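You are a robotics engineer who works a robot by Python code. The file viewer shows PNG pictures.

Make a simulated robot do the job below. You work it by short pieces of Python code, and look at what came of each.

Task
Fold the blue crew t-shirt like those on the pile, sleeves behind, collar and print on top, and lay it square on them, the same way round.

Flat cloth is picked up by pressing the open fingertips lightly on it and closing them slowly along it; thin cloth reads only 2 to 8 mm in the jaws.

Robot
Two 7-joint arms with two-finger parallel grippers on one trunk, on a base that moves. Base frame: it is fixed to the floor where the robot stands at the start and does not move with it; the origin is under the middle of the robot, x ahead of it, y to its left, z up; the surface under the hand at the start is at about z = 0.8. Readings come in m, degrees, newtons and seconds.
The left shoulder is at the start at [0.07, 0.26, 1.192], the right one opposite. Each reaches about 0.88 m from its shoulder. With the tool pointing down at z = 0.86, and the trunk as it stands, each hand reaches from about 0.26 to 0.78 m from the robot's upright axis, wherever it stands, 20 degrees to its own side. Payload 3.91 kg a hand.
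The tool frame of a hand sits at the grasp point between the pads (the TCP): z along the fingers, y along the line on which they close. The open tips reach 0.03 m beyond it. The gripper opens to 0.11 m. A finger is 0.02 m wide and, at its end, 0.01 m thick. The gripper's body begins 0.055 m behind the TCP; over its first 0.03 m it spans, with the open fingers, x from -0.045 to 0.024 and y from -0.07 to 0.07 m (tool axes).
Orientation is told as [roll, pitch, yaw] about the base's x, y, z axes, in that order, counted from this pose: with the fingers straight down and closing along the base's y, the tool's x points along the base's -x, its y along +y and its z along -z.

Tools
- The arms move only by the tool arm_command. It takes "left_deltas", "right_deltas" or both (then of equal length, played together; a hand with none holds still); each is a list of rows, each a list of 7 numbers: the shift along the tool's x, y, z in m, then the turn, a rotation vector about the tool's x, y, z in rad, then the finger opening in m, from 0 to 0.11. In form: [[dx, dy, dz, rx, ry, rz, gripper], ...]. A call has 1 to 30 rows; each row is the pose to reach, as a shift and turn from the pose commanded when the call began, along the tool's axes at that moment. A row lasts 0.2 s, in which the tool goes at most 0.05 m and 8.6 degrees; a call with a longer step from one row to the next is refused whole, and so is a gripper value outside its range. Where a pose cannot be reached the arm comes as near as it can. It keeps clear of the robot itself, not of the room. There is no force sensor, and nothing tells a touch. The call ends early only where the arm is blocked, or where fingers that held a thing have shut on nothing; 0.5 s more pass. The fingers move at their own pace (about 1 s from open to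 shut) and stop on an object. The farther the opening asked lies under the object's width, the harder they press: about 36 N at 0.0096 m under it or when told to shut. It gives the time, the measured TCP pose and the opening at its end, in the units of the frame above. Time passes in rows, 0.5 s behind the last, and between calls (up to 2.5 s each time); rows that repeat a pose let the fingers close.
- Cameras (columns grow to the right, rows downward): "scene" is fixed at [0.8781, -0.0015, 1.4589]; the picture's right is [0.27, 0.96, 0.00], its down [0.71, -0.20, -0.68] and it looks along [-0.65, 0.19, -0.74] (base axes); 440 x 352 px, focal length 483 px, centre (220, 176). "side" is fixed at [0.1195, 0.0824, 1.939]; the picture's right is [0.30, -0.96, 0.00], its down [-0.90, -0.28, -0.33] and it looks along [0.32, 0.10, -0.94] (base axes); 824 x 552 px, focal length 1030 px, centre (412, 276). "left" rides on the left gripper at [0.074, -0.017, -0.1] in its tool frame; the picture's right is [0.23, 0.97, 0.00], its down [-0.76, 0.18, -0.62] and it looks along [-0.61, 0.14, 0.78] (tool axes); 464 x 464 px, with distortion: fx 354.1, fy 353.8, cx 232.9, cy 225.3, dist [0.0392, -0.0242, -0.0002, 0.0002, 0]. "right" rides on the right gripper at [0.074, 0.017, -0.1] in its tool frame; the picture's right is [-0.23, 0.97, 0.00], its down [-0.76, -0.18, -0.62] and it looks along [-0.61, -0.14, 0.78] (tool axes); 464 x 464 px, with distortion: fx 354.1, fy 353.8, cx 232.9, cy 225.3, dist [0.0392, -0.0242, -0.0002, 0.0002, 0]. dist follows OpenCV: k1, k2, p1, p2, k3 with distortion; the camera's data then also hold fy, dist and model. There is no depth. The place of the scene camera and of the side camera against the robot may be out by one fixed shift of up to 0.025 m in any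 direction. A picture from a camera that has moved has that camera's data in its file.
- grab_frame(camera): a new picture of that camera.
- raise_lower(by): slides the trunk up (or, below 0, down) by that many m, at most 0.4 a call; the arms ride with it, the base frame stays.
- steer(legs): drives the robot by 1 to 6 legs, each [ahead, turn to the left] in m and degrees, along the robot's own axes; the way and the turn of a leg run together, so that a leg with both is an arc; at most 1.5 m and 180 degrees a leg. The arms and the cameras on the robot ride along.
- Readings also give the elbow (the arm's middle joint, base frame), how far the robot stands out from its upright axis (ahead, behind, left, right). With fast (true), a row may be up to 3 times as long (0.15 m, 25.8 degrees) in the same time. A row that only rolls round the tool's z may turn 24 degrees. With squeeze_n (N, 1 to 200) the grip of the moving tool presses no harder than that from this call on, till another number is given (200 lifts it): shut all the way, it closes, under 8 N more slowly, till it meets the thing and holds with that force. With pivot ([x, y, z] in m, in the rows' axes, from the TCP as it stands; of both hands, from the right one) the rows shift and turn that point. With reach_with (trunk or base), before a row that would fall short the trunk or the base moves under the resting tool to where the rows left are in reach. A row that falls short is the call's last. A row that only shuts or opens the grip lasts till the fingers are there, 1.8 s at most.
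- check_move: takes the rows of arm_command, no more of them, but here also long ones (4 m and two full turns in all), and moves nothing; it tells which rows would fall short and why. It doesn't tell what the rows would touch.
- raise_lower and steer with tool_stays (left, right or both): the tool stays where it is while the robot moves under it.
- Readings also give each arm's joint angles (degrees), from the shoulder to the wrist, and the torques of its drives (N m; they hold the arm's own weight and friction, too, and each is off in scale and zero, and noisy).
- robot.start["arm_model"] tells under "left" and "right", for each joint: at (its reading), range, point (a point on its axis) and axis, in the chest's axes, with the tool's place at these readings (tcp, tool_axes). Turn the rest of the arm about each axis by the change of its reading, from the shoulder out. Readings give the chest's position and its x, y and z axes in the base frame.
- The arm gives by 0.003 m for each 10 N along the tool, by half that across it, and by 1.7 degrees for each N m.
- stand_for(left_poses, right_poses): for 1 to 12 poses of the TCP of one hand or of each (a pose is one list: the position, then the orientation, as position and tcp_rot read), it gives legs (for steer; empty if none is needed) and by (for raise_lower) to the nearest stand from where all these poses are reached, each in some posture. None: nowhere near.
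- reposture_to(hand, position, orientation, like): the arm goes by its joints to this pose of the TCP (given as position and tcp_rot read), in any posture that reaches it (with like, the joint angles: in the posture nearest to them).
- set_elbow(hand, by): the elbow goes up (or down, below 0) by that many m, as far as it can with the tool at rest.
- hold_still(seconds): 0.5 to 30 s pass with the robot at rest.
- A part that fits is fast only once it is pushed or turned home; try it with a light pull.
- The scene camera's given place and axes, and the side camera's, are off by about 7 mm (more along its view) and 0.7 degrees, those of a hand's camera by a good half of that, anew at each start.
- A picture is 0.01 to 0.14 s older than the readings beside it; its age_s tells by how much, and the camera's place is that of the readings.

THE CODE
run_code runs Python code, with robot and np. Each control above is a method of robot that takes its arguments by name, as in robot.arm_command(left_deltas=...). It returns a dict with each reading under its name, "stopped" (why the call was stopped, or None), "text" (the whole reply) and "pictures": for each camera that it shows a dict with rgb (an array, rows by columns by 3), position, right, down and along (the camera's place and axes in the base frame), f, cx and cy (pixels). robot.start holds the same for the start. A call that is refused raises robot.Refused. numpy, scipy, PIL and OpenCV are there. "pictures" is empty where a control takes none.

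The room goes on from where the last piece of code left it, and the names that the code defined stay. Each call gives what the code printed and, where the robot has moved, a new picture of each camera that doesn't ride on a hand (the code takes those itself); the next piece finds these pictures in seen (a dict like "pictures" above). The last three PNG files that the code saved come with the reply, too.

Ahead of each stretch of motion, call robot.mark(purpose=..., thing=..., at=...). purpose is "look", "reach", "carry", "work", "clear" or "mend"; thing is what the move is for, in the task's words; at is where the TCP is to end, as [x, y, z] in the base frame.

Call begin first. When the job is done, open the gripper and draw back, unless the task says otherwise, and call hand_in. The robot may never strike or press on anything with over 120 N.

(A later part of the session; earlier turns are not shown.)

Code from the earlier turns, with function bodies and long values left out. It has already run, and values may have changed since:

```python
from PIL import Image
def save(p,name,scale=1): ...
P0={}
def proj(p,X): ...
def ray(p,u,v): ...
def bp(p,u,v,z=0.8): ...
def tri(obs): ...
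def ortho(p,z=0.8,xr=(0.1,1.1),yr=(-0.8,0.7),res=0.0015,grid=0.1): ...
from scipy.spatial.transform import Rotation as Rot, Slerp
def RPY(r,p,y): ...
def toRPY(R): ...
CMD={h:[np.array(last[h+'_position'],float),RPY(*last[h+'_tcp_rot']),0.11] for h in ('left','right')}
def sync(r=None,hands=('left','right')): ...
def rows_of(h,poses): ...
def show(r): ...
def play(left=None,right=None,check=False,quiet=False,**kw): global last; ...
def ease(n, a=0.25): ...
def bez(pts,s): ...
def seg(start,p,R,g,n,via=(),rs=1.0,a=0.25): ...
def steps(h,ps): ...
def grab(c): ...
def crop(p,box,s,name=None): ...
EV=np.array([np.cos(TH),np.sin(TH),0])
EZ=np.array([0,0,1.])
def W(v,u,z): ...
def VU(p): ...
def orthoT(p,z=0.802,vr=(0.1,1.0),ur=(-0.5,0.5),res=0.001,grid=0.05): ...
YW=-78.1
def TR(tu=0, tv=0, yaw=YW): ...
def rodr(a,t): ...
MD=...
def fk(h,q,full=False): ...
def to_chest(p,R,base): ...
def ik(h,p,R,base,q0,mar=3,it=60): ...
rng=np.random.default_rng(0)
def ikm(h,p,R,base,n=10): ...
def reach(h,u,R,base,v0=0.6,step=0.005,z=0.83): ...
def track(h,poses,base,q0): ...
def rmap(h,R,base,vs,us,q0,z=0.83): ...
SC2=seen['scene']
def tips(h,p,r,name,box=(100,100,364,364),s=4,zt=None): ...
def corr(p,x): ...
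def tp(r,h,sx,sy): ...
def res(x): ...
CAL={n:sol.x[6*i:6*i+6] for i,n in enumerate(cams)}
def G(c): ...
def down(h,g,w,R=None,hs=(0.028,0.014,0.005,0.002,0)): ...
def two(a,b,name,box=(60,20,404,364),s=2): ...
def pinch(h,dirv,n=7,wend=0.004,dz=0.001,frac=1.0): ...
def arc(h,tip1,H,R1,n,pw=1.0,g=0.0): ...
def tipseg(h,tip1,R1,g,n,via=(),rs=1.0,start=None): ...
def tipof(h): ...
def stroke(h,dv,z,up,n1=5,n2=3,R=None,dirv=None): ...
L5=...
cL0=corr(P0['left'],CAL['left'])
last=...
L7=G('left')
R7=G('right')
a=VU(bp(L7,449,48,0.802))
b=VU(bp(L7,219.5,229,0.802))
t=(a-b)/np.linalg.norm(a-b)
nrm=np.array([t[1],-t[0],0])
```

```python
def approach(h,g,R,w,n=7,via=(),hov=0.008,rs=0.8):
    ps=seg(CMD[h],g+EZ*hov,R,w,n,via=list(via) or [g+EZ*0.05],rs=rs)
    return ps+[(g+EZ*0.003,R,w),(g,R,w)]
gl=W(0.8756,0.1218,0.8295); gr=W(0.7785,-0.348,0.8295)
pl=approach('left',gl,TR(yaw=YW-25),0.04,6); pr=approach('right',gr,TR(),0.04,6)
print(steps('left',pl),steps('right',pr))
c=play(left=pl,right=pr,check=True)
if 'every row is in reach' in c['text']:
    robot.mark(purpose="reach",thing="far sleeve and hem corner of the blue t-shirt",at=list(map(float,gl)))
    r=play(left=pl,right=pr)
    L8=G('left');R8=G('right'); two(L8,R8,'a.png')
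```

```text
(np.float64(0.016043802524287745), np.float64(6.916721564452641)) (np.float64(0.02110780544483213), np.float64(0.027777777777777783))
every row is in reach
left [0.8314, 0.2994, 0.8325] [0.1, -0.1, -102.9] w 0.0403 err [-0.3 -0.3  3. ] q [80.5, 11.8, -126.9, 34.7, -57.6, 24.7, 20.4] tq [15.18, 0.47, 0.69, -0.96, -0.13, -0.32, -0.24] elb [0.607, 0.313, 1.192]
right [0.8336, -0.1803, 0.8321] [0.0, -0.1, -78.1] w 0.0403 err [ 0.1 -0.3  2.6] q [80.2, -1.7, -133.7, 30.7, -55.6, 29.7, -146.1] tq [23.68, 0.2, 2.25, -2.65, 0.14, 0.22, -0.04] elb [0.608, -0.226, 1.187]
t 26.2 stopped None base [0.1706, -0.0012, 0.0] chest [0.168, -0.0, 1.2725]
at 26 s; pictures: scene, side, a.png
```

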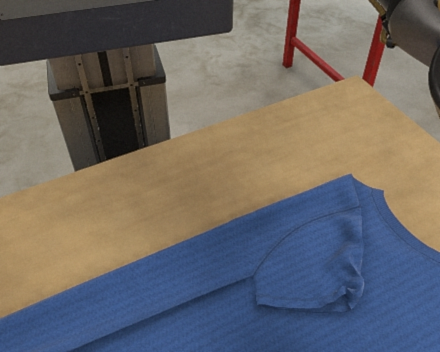

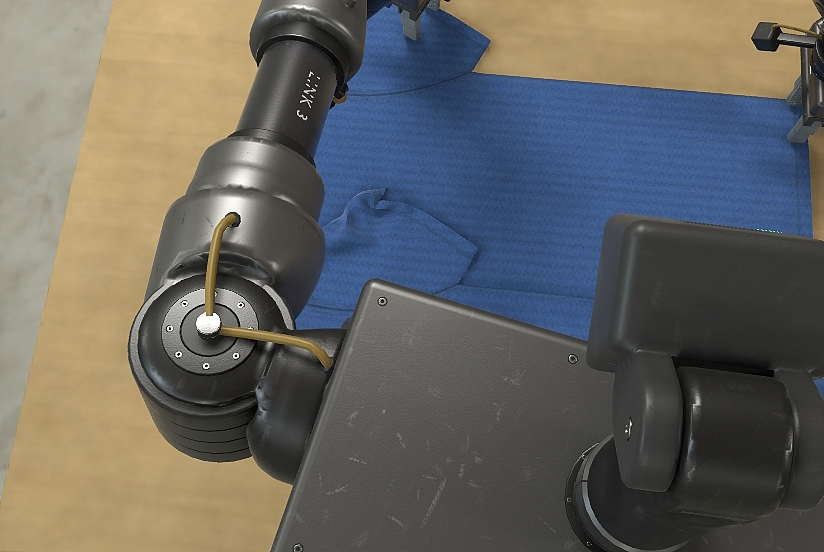

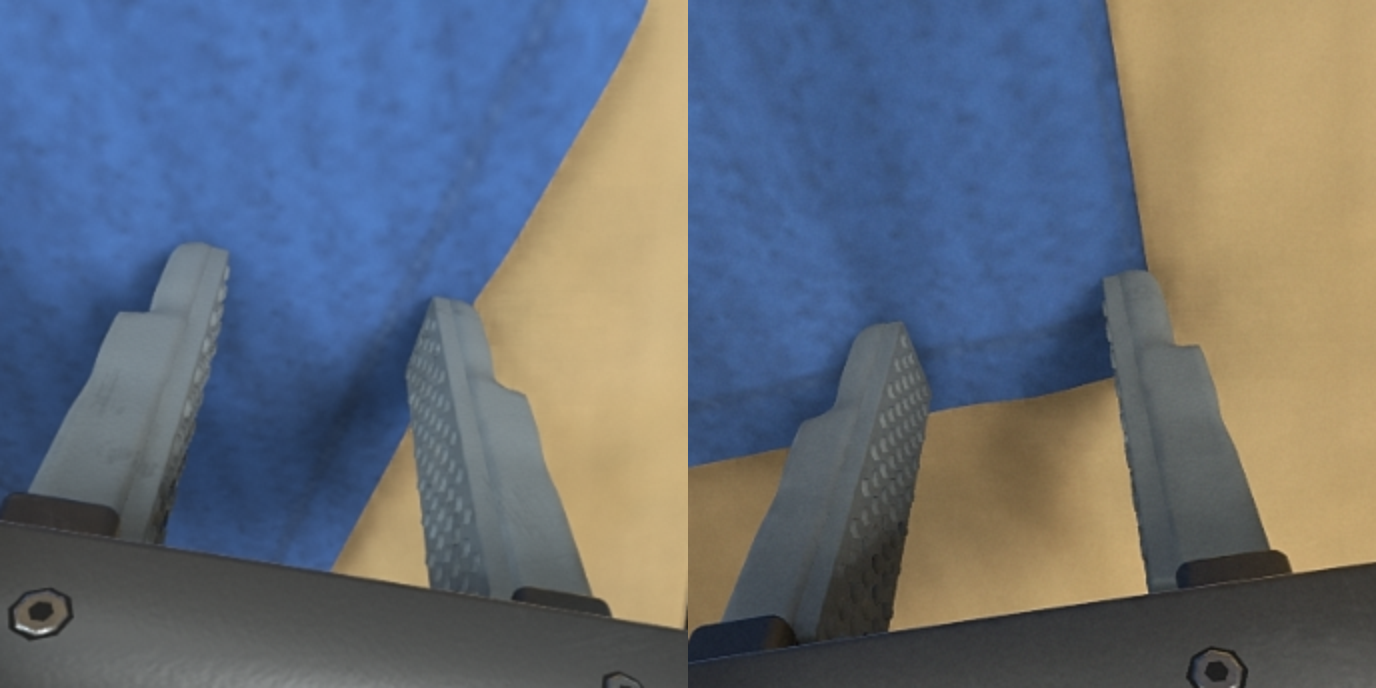

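```python
def pinch(h,dirv,n=7,wend=0.004,dz=0.0005,lead=0.6):
    p,R,w=CMD[h]; out=[]
    for k in range(1,n+2):
        wk=max(0,w*(1-k/n)); wp=max(wend,w*(1-(k+lead)/n)); out.append((p+dirv*(w-wp)/2+EZ*dz,R,wk))
    return out
nl=CMD['left'][1][:,1]
robot.mark(purpose="work",thing="pinch the far side of the blue t-shirt",at=list(map(float,gl-nl*0.018)))
r=play(left=pinch('left',-nl),right=pinch('right',-EV))
L8=G('left');R8=G('right'); two(L8,R8,'a.png'); orthoT(G('side')).save('b.png')
print(VU(tipof('left')),VU(tipof('right')))
pl=arc('left',W(0.546,0.130,0.824),0.122,TR(tv=15,yaw=YW+18),18,pw=0.7)
pr=arc('right',W(0.641,-0.348,0.815),0.045,TR(tv=20),18,pw=0.7)
print(steps('left',pl),steps('right',pr))
c=play(left=pl,right=pr,check=True)
```

```text
left [0.8149, 0.303, 0.8326] [0.3, 0.0, -103.2] w 0.0066 err [ 0.8 -0.8  2.6] q [81.8, 17.3, -122.4, 46.1, -58.1, 17.0, 22.9] tq [15.22, -0.29, 1.26, -0.14, -0.5, -0.02, -0.16] elb [0.602, 0.348, 1.203]
right [0.8164, -0.1835, 0.8322] [0.3, -0.2, -78.2] w 0.004 err [0.5 0.2 2.2] q [82.4, 4.1, -127.1, 44.0, -56.6, 19.8, -143.3] tq [23.28, 0.38, 3.63, -2.0, 0.25, 0.34, -0.03] elb [0.613, -0.262, 1.204]
t 33.1 stopped None base [0.1706, -0.0012, 0.0] chest [0.1685, -0.0001, 1.2722]
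[0.85928646 0.12940713 0.8       ] [ 0.7605 -0.348   0.8   ]
(np.float64(0.033916265593987006), np.float64(4.675831178033169)) (np.float64(0.013721063982163632), np.float64(2.0587555396415307))
every row is in reach
at 33 s; pictures: scene, side, a.png, b.png
```

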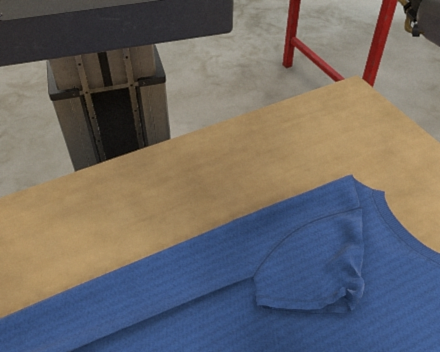

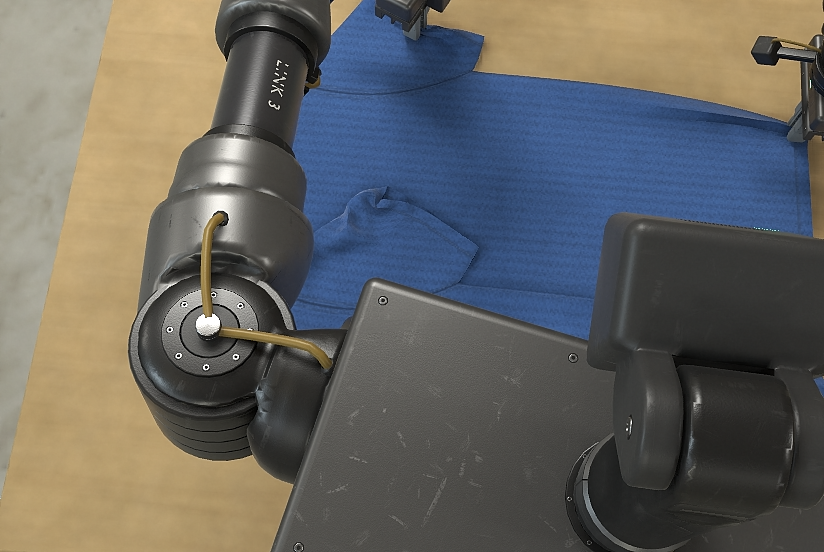

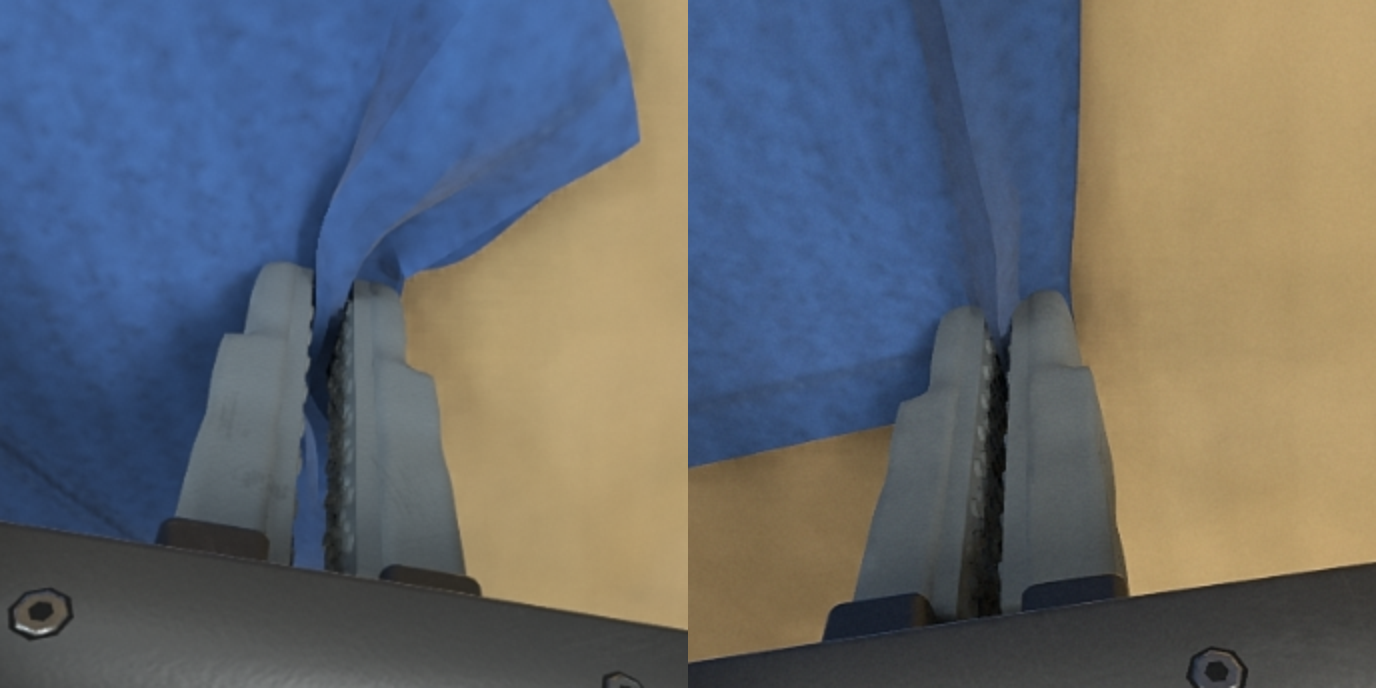

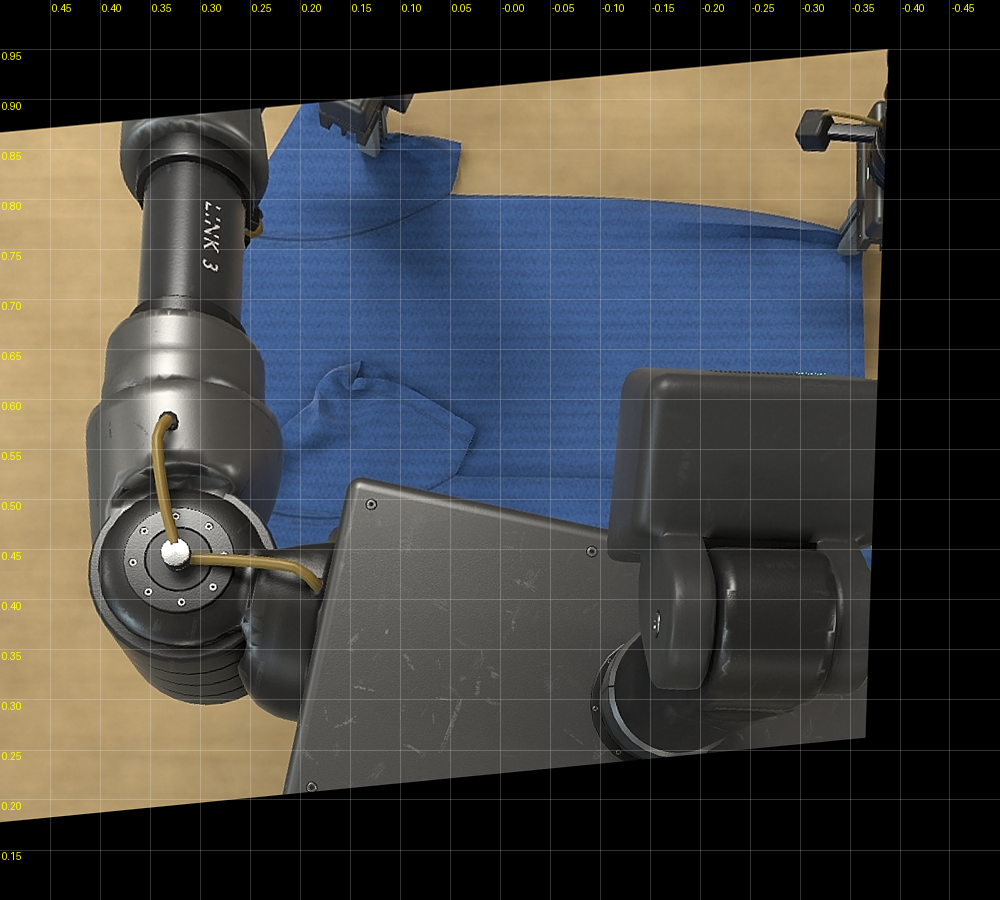

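```python
robot.mark(purpose="work",thing="fold the far side and sleeve of the blue t-shirt over its back",at=list(map(float,pl[-1][0])))
r=play(left=pl,right=pr)
L9=G('left');R9=G('right'); two(L9,R9,'a.png',box=(0,0,464,364)); orthoT(G('side')).save('b.png')
```

```text
left [0.5, 0.2385, 0.8526] [14.2, -4.5, -60.7] w 0.003 err [ 0.1  0.3 -0.4] q [83.3, 21.3, -133.0, 137.3, -71.5, -48.8, 146.1] tq [10.61, -0.04, 2.39, 4.14, -0.22, -0.24, -0.2] elb [0.595, 0.376, 1.209]
right [0.6894, -0.2104, 0.8431] [19.9, 0.2, -78.1] w 0.004 err [ 0.5  0.1 -0.1] q [84.4, 30.8, -121.2, 105.2, -46.5, -30.0, -124.2] tq [21.74, 0.88, 7.15, 0.63, 0.57, -0.09, 0.02] elb [0.575, -0.431, 1.223]
t 37.2 stopped None base [0.1706, -0.0012, 0.0] chest [0.1697, 0.0003, 1.2721]
at 38 s; pictures: scene, side, a.png, b.png
```

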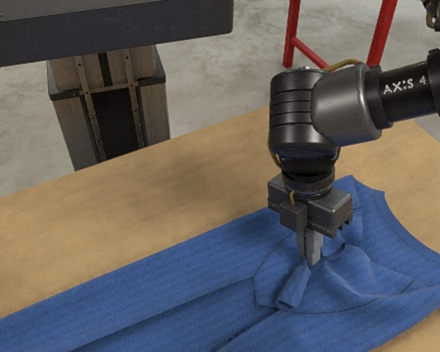

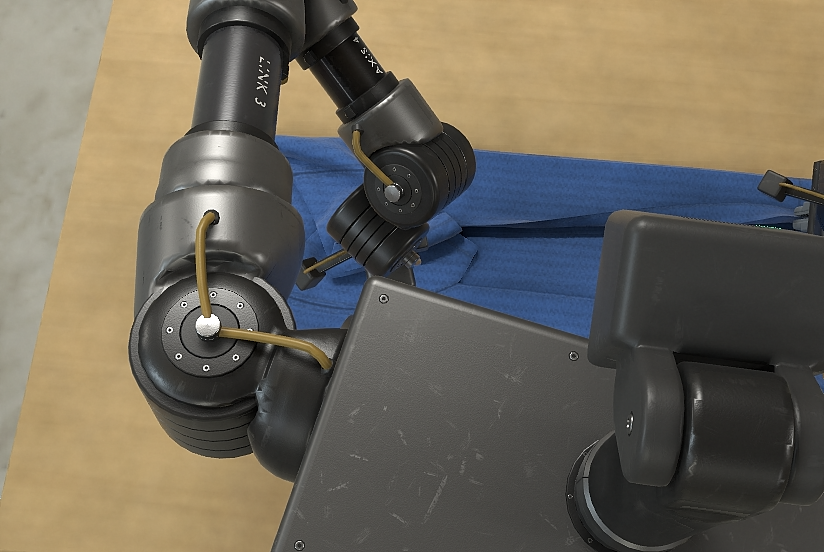

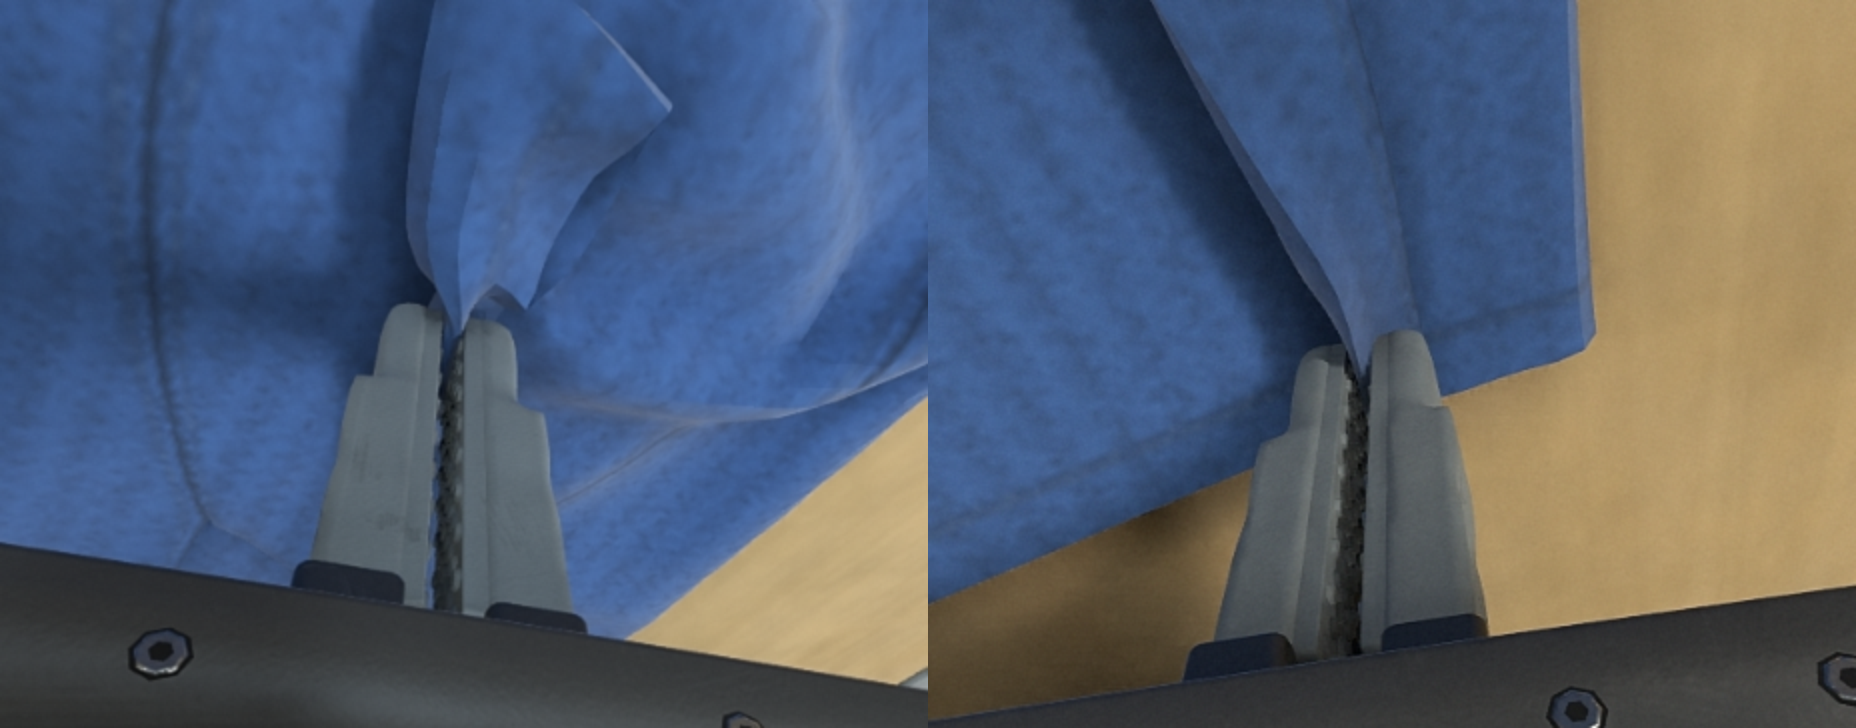

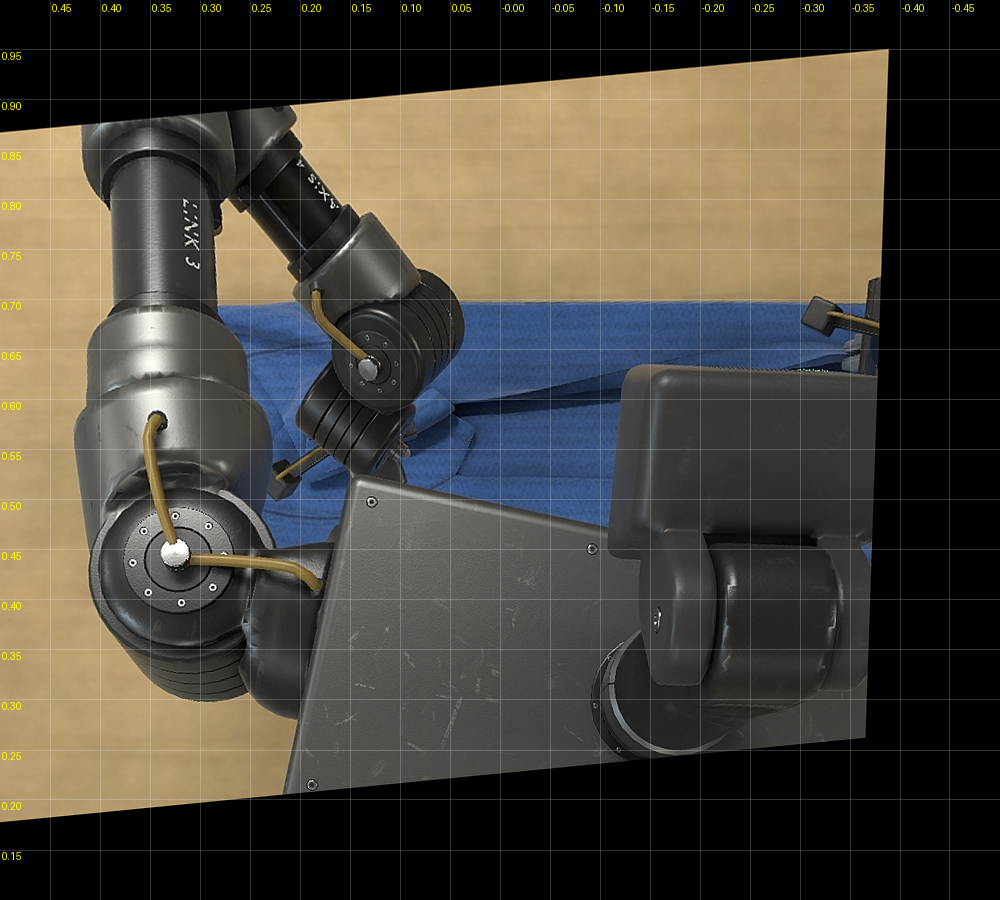

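```python
def release_stroke(h,dirv,z,dv,up,R1,R2,w=0.036,nopen=4,ns=4):
    t=tipof(h); ps=tipseg(h,t+dirv*(w/2-0.002)+EZ*0.001,R1,w,nopen)
    t1=ps[-1][0]+ps[-1][1][:,2]*0.03; sl=Slerp([0,1],Rot.from_matrix([R1,R2]))
    for k in range(1,ns+1):
        R=sl(k/(ns+3)).as_matrix(); q=t1+dirv*dv*k/ns; q[2]=z if k>1 else (z+t1[2])/2; ps.append((q-R[:,2]*0.03,R,w))
    for k,(f,hh) in enumerate([(0.006,0.3),(0.006,0.75),(0.003,1.0)]):
        R=sl((ns+1+k)/(ns+3)).as_matrix(); ps.append((q+dirv*f+EZ*up*hh-R[:,2]*0.03,R,w))
    return ps
dl=-RPY(0,0,YW+12)[:,1]
pl=release_stroke('left',dl,0.817,0.055,0.05,TR(tv=4,yaw=YW+12),TR(tv=-12,yaw=YW+5))
pr=release_stroke('right',-EV,0.810,0.055,0.06,TR(tv=5),TR())
print(steps('left',pl),steps('right',pr))
c=play(left=pl,right=pr,check=True)
if 'every row is in reach' in c['text']:
    robot.mark(purpose="clear",thing="far side of the blue t-shirt",at=list(map(float,pl[-1][0])))
    r=play(left=pl,right=pr)
    L9=G('left');R9=G('right'); two(L9,R9,'a.png',box=(0,0,464,364)); save(G('scene'),'b.png',2)
```

```text
(np.float64(0.022353103034041557), np.float64(4.175182440577926)) (np.float64(0.027009581864814187), np.float64(5.000000000000003))
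every row is in reach
left [0.4458, 0.2118, 0.8964] [-12.1, 0.9, -73.5] w 0.036 err [-0.1  0.7  0.1] q [88.7, 29.4, -123.1, 138.5, -61.4, -14.5, 118.9] tq [9.77, -0.46, 2.76, 3.75, 0.08, 0.17, -0.18] elb [0.581, 0.424, 1.247]
right [0.6266, -0.2238, 0.8998] [0.1, -0.1, -78.1] w 0.036 err [ 0.  -0.2 -0.2] q [92.5, 30.2, -118.4, 111.8, -63.9, -7.8, -112.7] tq [21.13, 0.38, 7.12, 0.0, 0.19, 0.26, -0.01] elb [0.581, -0.427, 1.272]
t 43.4 stopped None base [0.1706, -0.0012, 0.0] chest [0.1698, 0.0005, 1.2719]
at 43 s; pictures: scene, side, a.png, b.png
```

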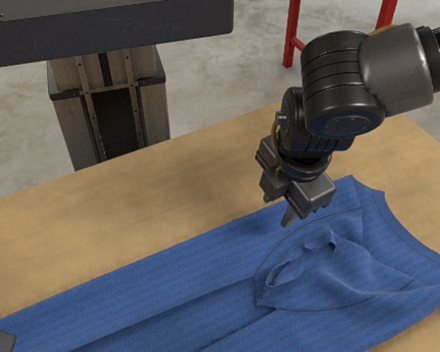

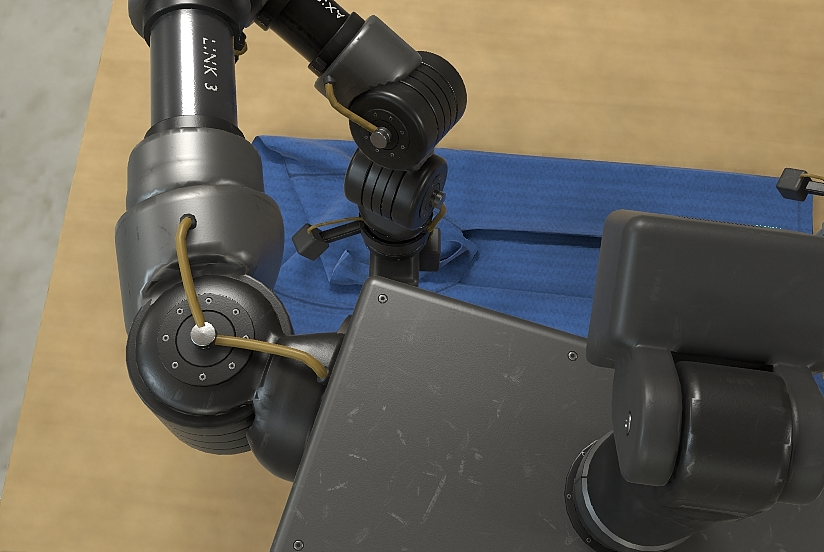

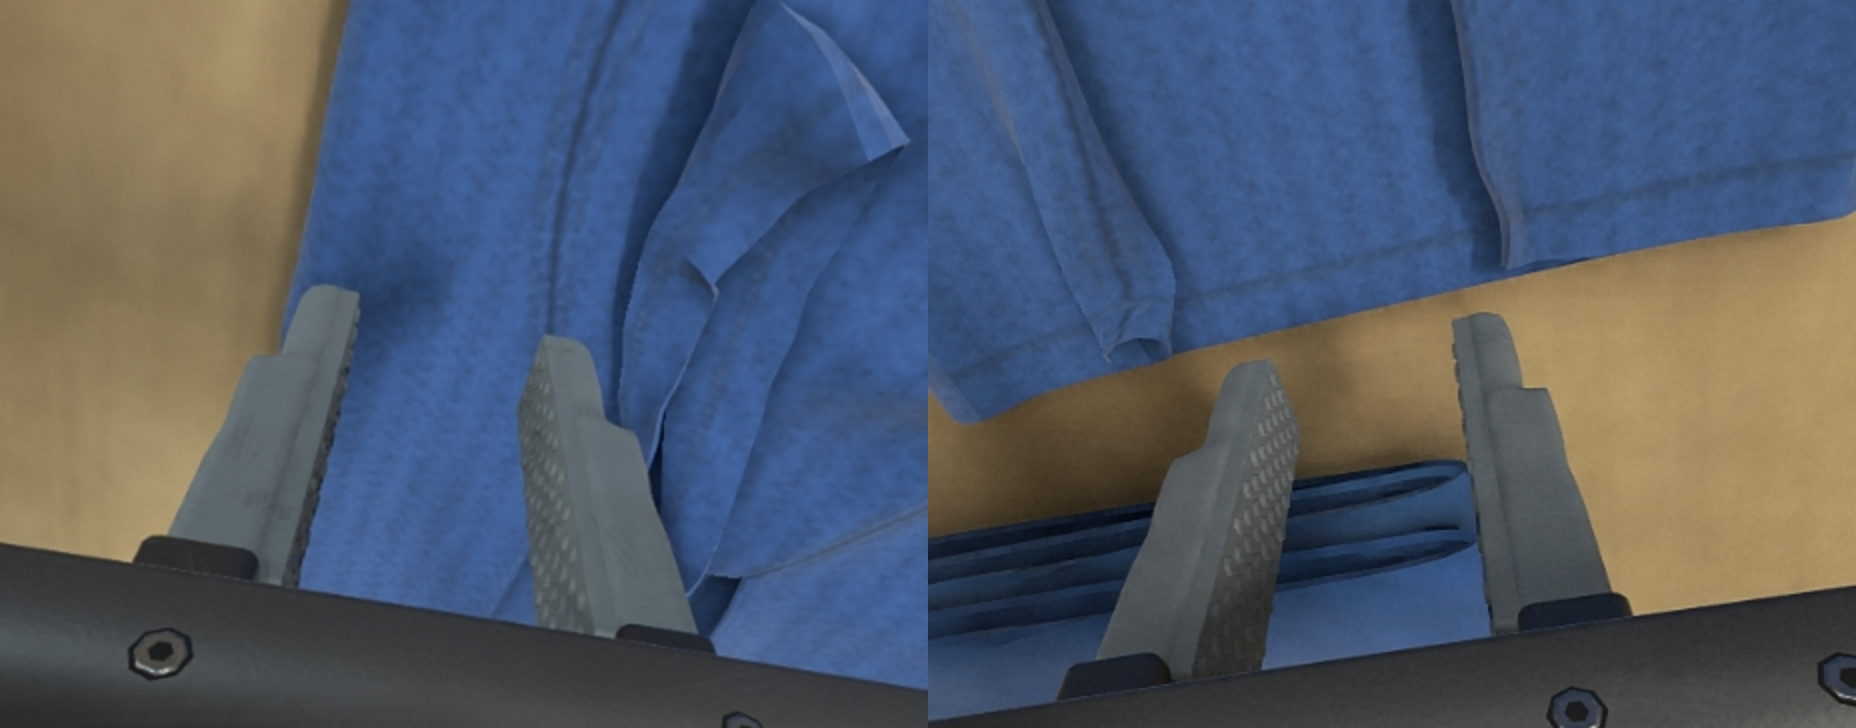

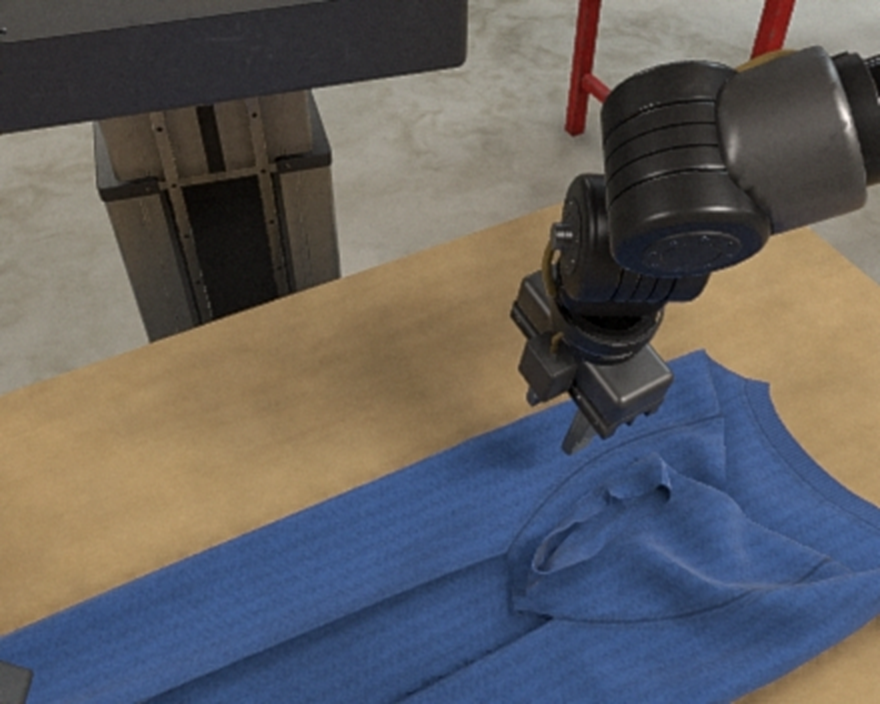

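```python
SC9=G('scene');S9=G('side')
crop(SC9,(230,190,440,352),5,'a.png'); crop(S9,(240,120,520,340),4,'b.png'); save(L9,'c.png',2)
```

```text
at 43 s; pictures: a.png, b.png, c.png
```

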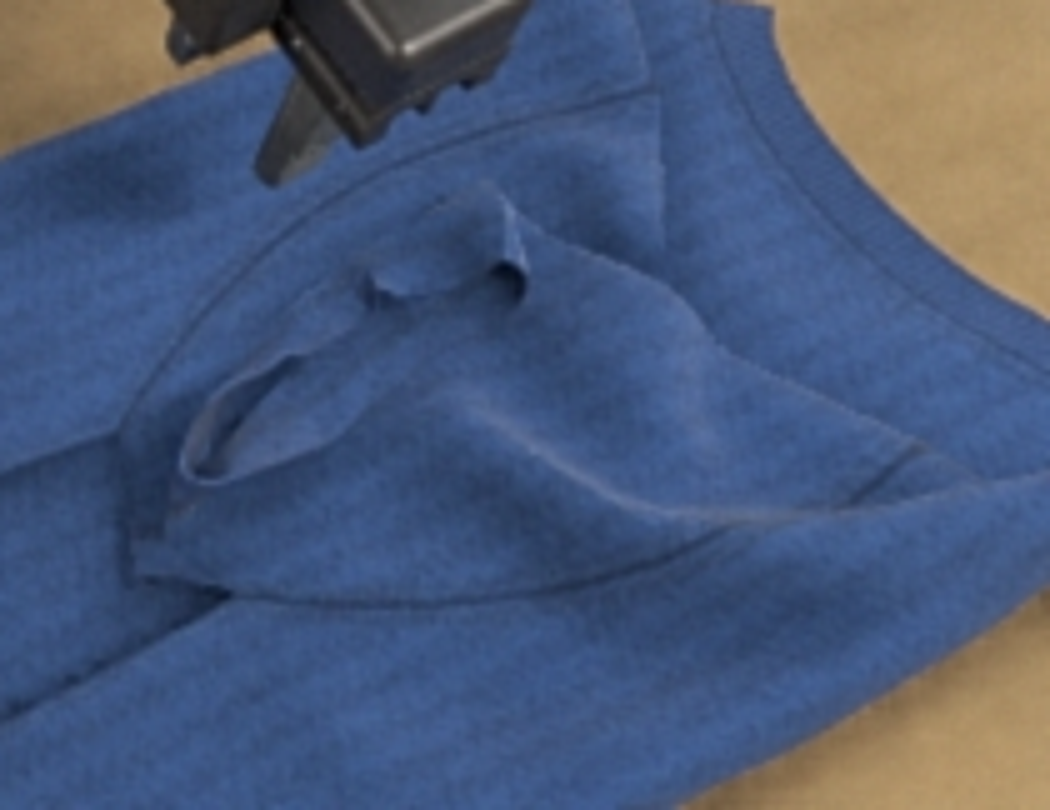

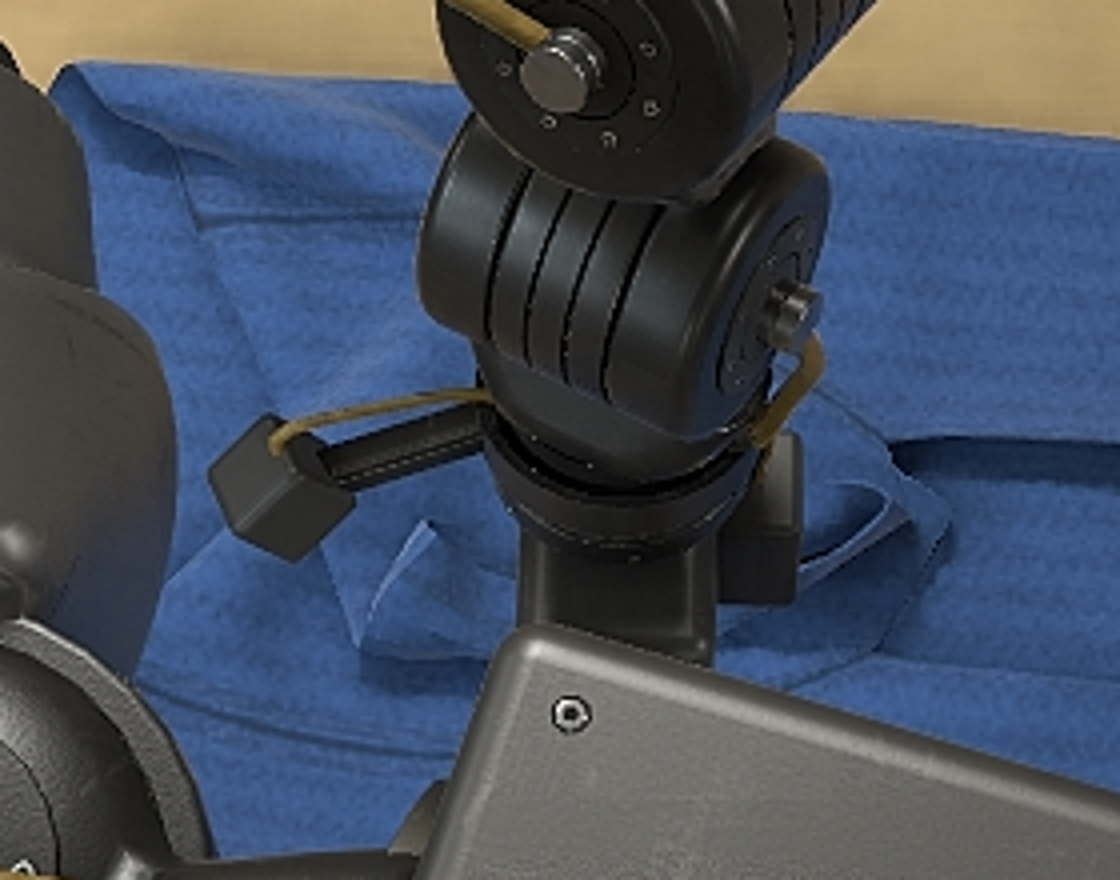

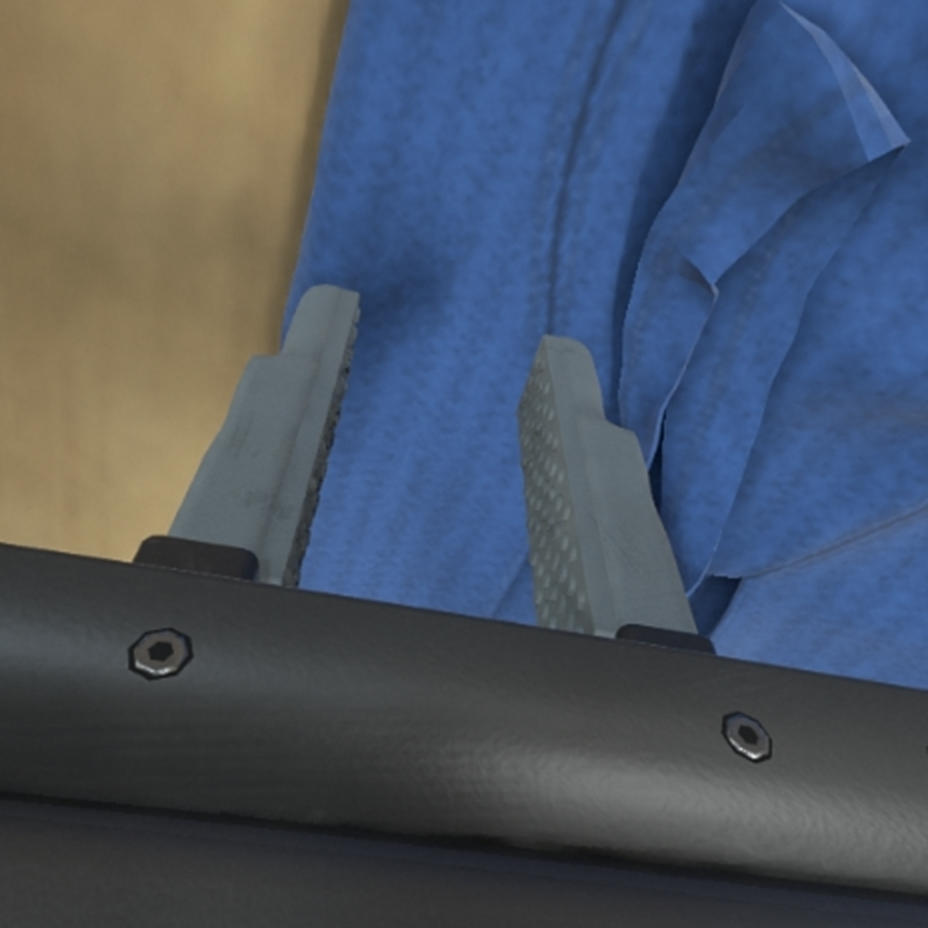

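```python
def sc(x,y): return (SC9,230+x/5-0.5,190+y/5-0.5)
def sd(x,y): return (S9,240+x/4-0.5,120+y/4-0.5)
for n,o in [('tip',[sc(512,265),sd(428,520),(L9,454,71)]),('base of tip',[sc(495,188),sd(362,650),(L9,391,1)]),('kink',[sc(378,283),(L9,358,143)]),('loop',[sc(192,478),sd(890,497),(L9,353,284)]),('pit',[sc(232,594),sd(890,443),(L9,370,289)]),('sh',[sc(925,447),sd(197,226)])]:
    X,e=tri(o); print(n,np.round(VU(X),3),e)
```

```text
tip [0.543 0.175 0.828] [array([1.2, 0.1]), array([-0.2,  0.9]), array([-2.9,  3.7])]
base of tip [0.509 0.191 0.817] [array([-1.3,  0.2]), array([-0.2, -1.7]), array([-0. , -4.7])]
kink [0.526 0.135 0.823] [array([-0., -0.]), array([ 0.1, -0. ])]
loop [0.565 0.048 0.824] [array([2.3, 3. ]), array([-3.9,  0.3]), array([-10.6,   5.5])]
pit [0.588 0.045 0.808] [array([-0.2, -0.3]), array([0.4, 0.4]), array([ 1.7, -0.2])]
sh [0.642 0.259 0.802] [array([-0.5,  0.1]), array([-0.5, -0.4])]
at 43 s; pictures: none, as the robot has not moved
```

```python
def BT(bv,bu,h,dz): p=W(bv,bu,0); return (p[0],p[1],h+11.9,1.1916+dz)
YB=11.9-180
def lim_margin(h,q): r=MD[h]['rng']; return np.minimum(q-r[:,0],r[:,1]-q)
QL=np.array([95,20,-130,110,-60,0,20.]);QR=np.array([90,10,-130,70,-55,15,-40.])
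def okat(h,p,R,b):
    q,e=ik(h,p,R,b,QL if h=='left' else QR,mar=4,it=80); return e<1e-3,q
def urange(b,z,tl=0,tr=0):
    us=np.arange(-0.45,0.36,0.02)
    ok=[okat('left',W(0.44,u,z),TR(tu=tl,yaw=YB),b)[0] and okat('right',W(0.673,u,z),TR(tu=tr,yaw=YB),b)[0] for u in us]
    return (round(us[ok].min(),2),round(us[ok].max(),2)) if any(ok) else None
for bv,bu in [(0.115,-0.25),(0.115,-0.32)]:
  for dz in [0.08]:
    for h in [-15,-5,5,15,25,35,45]:
        b=BT(bv,bu,h,dz); print(bv,bu,dz,h,'low',urange(b,0.83),'high',urange(b,1.12),'low,right leaning',urange(b,0.84,0,25))
```

```text
0.115 -0.25 0.08 -15 low (np.float64(-0.45), np.float64(-0.37)) high (np.float64(-0.45), np.float64(-0.33)) low,right leaning (np.float64(-0.45), np.float64(-0.25))
0.115 -0.25 0.08 -5 low (np.float64(-0.39), np.float64(-0.25)) high (np.float64(-0.39), np.float64(-0.23)) low,right leaning (np.float64(-0.39), np.float64(-0.13))
0.115 -0.25 0.08 5 low (np.float64(-0.33), np.float64(-0.17)) high (np.float64(-0.33), np.float64(-0.13)) low,right leaning (np.float64(-0.31), np.float64(-0.05))
0.115 -0.25 0.08 15 low (np.float64(-0.27), np.float64(-0.09)) high (np.float64(-0.27), np.float64(-0.05)) low,right leaning (np.float64(-0.27), np.float64(0.03))
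0.115 -0.25 0.08 25 low (np.float64(-0.21), np.float64(-0.01)) high (np.float64(-0.23), np.float64(0.03)) low,right leaning (np.float64(-0.21), np.float64(0.11))
0.115 -0.25 0.08 35 low (np.float64(-0.15), np.float64(0.07)) high (np.float64(-0.17), np.float64(0.09)) low,right leaning (np.float64(-0.15), np.float64(0.17))
0.115 -0.25 0.08 45 low (np.float64(-0.07), np.float64(0.13)) high (np.float64(-0.09), np.float64(0.15)) low,right leaning (np.float64(-0.07), np.float64(0.23))
0.115 -0.32 0.08 -15 low (np.float64(-0.45), np.float64(-0.43)) high (np.float64(-0.45), np.float64(-0.39)) low,right leaning (np.float64(-0.45), np.float64(-0.31))
0.115 -0.32 0.08 -5 low (np.float64(-0.45), np.float64(-0.33)) high (np.float64(-0.45), np.float64(-0.29)) low,right leaning (np.float64(-0.45), np.float64(-0.21))
0.115 -0.32 0.08 5 low (np.float64(-0.39), np.float64(-0.23)) high (np.float64(-0.41), np.float64(-0.21)) low,right leaning (np.float64(-0.39), np.float64(-0.13))
0.115 -0.32 0.08 15 low (np.float64(-0.33), np.float64(-0.15)) high (np.float64(-0.35), np.float64(-0.13)) low,right leaning (np.float64(-0.33), np.float64(-0.05))
0.115 -0.32 0.08 25 low (np.float64(-0.27), np.float64(-0.07)) high (np.float64(-0.29), np.float64(-0.05)) low,right leaning (np.float64(-0.27), np.float64(0.03))
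0.115 -0.32 0.08 35 low (np.float64(-0.21), np.float64(-0.01)) high (np.float64(-0.23), np.float64(0.03)) low,right leaning (np.float64(-0.21), np.float64(0.11))
0.115 -0.32 0.08 45 low (np.float64(-0.15), np.float64(0.05)) high (np.float64(-0.17), np.float64(0.07)) low,right leaning (np.float64(-0.15), np.float64(0.17))
at 43 s; pictures: none, as the robot has not moved
```

```python
cS2=corr(SC2,CAL['scene']); a=crop(cS2,(30,0,190,120),6); b=crop(SC9,(30,30,190,150),6)
im=Image.new('RGB',(960,1440)); im.paste(a,(0,0)); im.paste(b,(0,720)); im.save('a.png')
sh=dict(SC9); sh['position']=SC9['position']-np.array([0.1706-0.0015,-0.0023,0])
for o in [[(cS2,46,44),(sh,48.5,93.5)],[(cS2,149.5,30.5),(sh,165,76)],[(cS2,44,17),(sh,47,61)],[(cS2,140,4),(sh,154,44)]]:
    print(tri(o))
```

```text
(array([-0.07015545, -0.11165304,  0.90068858]), [array([0.4, 0. ]), array([-0.4, -0. ])])
(array([-0.06493151,  0.10257227,  0.90153908]), [array([ 0.6, -0.2]), array([-0.7,  0.2])])
(array([-0.15221168, -0.1084979 ,  0.91628204]), [array([0.7, 0. ]), array([-0.8, -0. ])])
(array([-0.15694756,  0.09900652,  0.91535154]), [array([ 0.8, -0.3]), array([-0.9,  0.3])])
at 43 s; pictures: a.png
```

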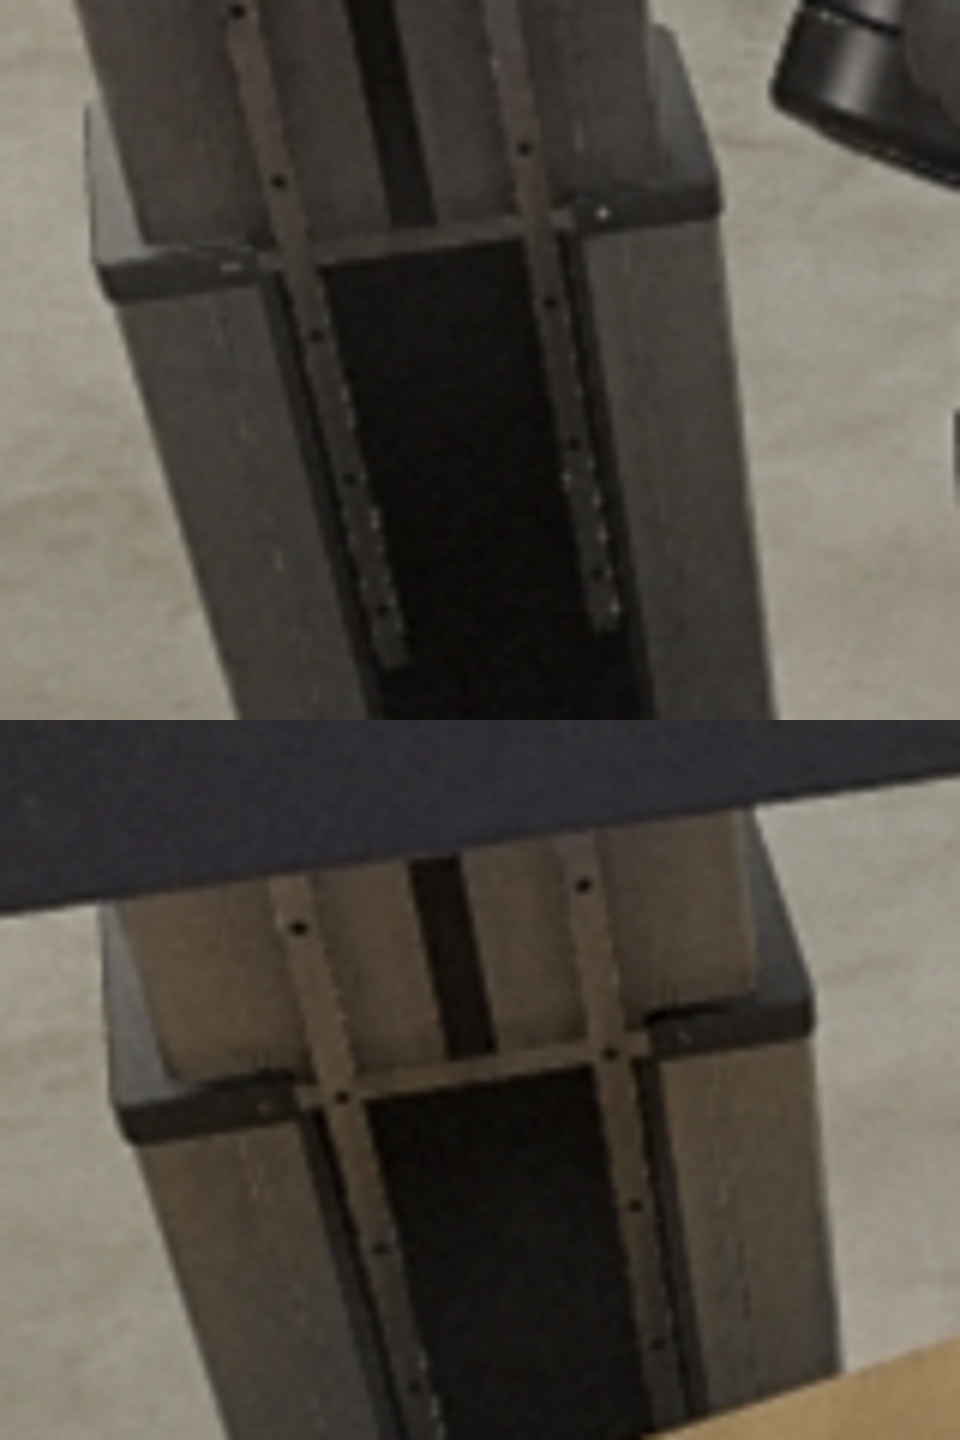

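```python
from scipy.optimize import minimize
def base_now():
    x,y,hd=last['robot x, y, heading']; return (x,y,hd,last['chest position'][2])
def baseVU():
    x,y,hd,_=base_now(); a=VU([x,y,0]); return np.array([a[0],a[1],hd-11.9])
def roll(s,legs,n=15):
    P=[np.array(s,float)]
    for a,t in legs:
        for k in range(n):
            v,u,h=P[-1]; hm=np.radians(h+t/n/2); P.append(np.array([v+a/n*np.cos(hm),u+a/n*np.sin(hm),h+t/n]))
    return np.array(P)
def colv(P):
    h=np.radians(P[:,2]); return np.max([P[:,0]+x*np.cos(h)-y*np.sin(h) for x in(-0.069,-0.17) for y in(-0.107,0.107)],axis=0)
def plan(s,g,nl=3,tries=30,vmax=0.14,wt=0.003):
    best=[]
    for k in range(tries):
        x0=np.c_[rng.uniform(-0.3,0.3,nl),rng.uniform(-0.6,0.6,nl)].ravel()
        L=lambda x:[(a,t*100) for a,t in x.reshape(-1,2)]
        f=lambda x:sum(np.hypot(a,wt*t) for a,t in L(x))
        cons=[{'type':'eq','fun':lambda x:(roll(s,L(x))[-1]-g)*[1,1,0.01]},{'type':'ineq','fun':lambda x:vmax-colv(roll(s,L(x)))[1:]}]
        o=minimize(f,x0,constraints=cons,method='SLSQP',options=dict(maxiter=100))
        if o.success: best.append((round(o.fun,3),[[round(float(a),4),round(float(t),2)] for a,t in L(o.x)]))
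    best.sort(key=lambda b:b[0]); u=[]
    for b in best:
        if not u or b[0]-u[-1][0]>0.003: u.append(b)
    return u[:4]
print(baseVU())
for nl in (2,3):
    for b in plan(baseVU(),np.array([0.115,-0.25,-5]),nl,tries=14): print(nl,b)
def equiv(pose,B,Bn=None):
    Bn=Bn or base_now(); pc,Rc=to_chest(pose[0],pose[1],B); Rz=rodr([0,0,1],np.radians(Bn[2])); return (Rz@pc+[Bn[0],Bn[1],Bn[3]],Rz@Rc,pose[2])
dzn=base_now()[3]-1.1916
B1=BT(0.115,-0.25,-5,dzn); B2=BT(0.115,-0.25,45,dzn); Bm=BT(0.115,-0.25,20,dzn)
def pair(u,z,tl,tr,B,g=0.04): return equiv((W(0.44,u,z),TR(tu=tl,yaw=YB),g),B),equiv((W(0.673,u,z),TR(tu=tr,yaw=YB),g),B)
seq=[pair(-0.345,0.92,0,0,B1),pair(-0.345,0.83,0,0,B1),pair(-0.31,1.13,0,0,B1),pair(-0.16,1.13,-20,20,B1),pair(-0.16,1.13,-20,20,Bm),pair(-0.16,1.13,-20,20,B2),pair(0.0,0.98,-15,5,B2),pair(0.12,0.85,-15,0,B2),pair(0.19,0.85,0,20,B2)]
c=play(left=[s[0] for s in seq],right=[s[1] for s in seq],check=True)
```

```text
[  0.16668619  -0.03635264 -11.9       ]
3 (np.float64(0.803), [[-0.1746, 95.66], [-0.2048, -38.52], [0.1764, -50.24]])
3 (np.float64(0.887), [[-0.2623, -35.92], [0.2427, -47.81], [0.1709, 90.63]])
left hand would fall short: row 4, 5 (row 4: joint 4 at its end (1 is at the shoulder); short by 0.042 m and 7.0 degrees; another posture of the arm reaches the last pose; with reach_with the robot looks for a place from which the rows are in reach)
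at 43 s; pictures: scene, side
```

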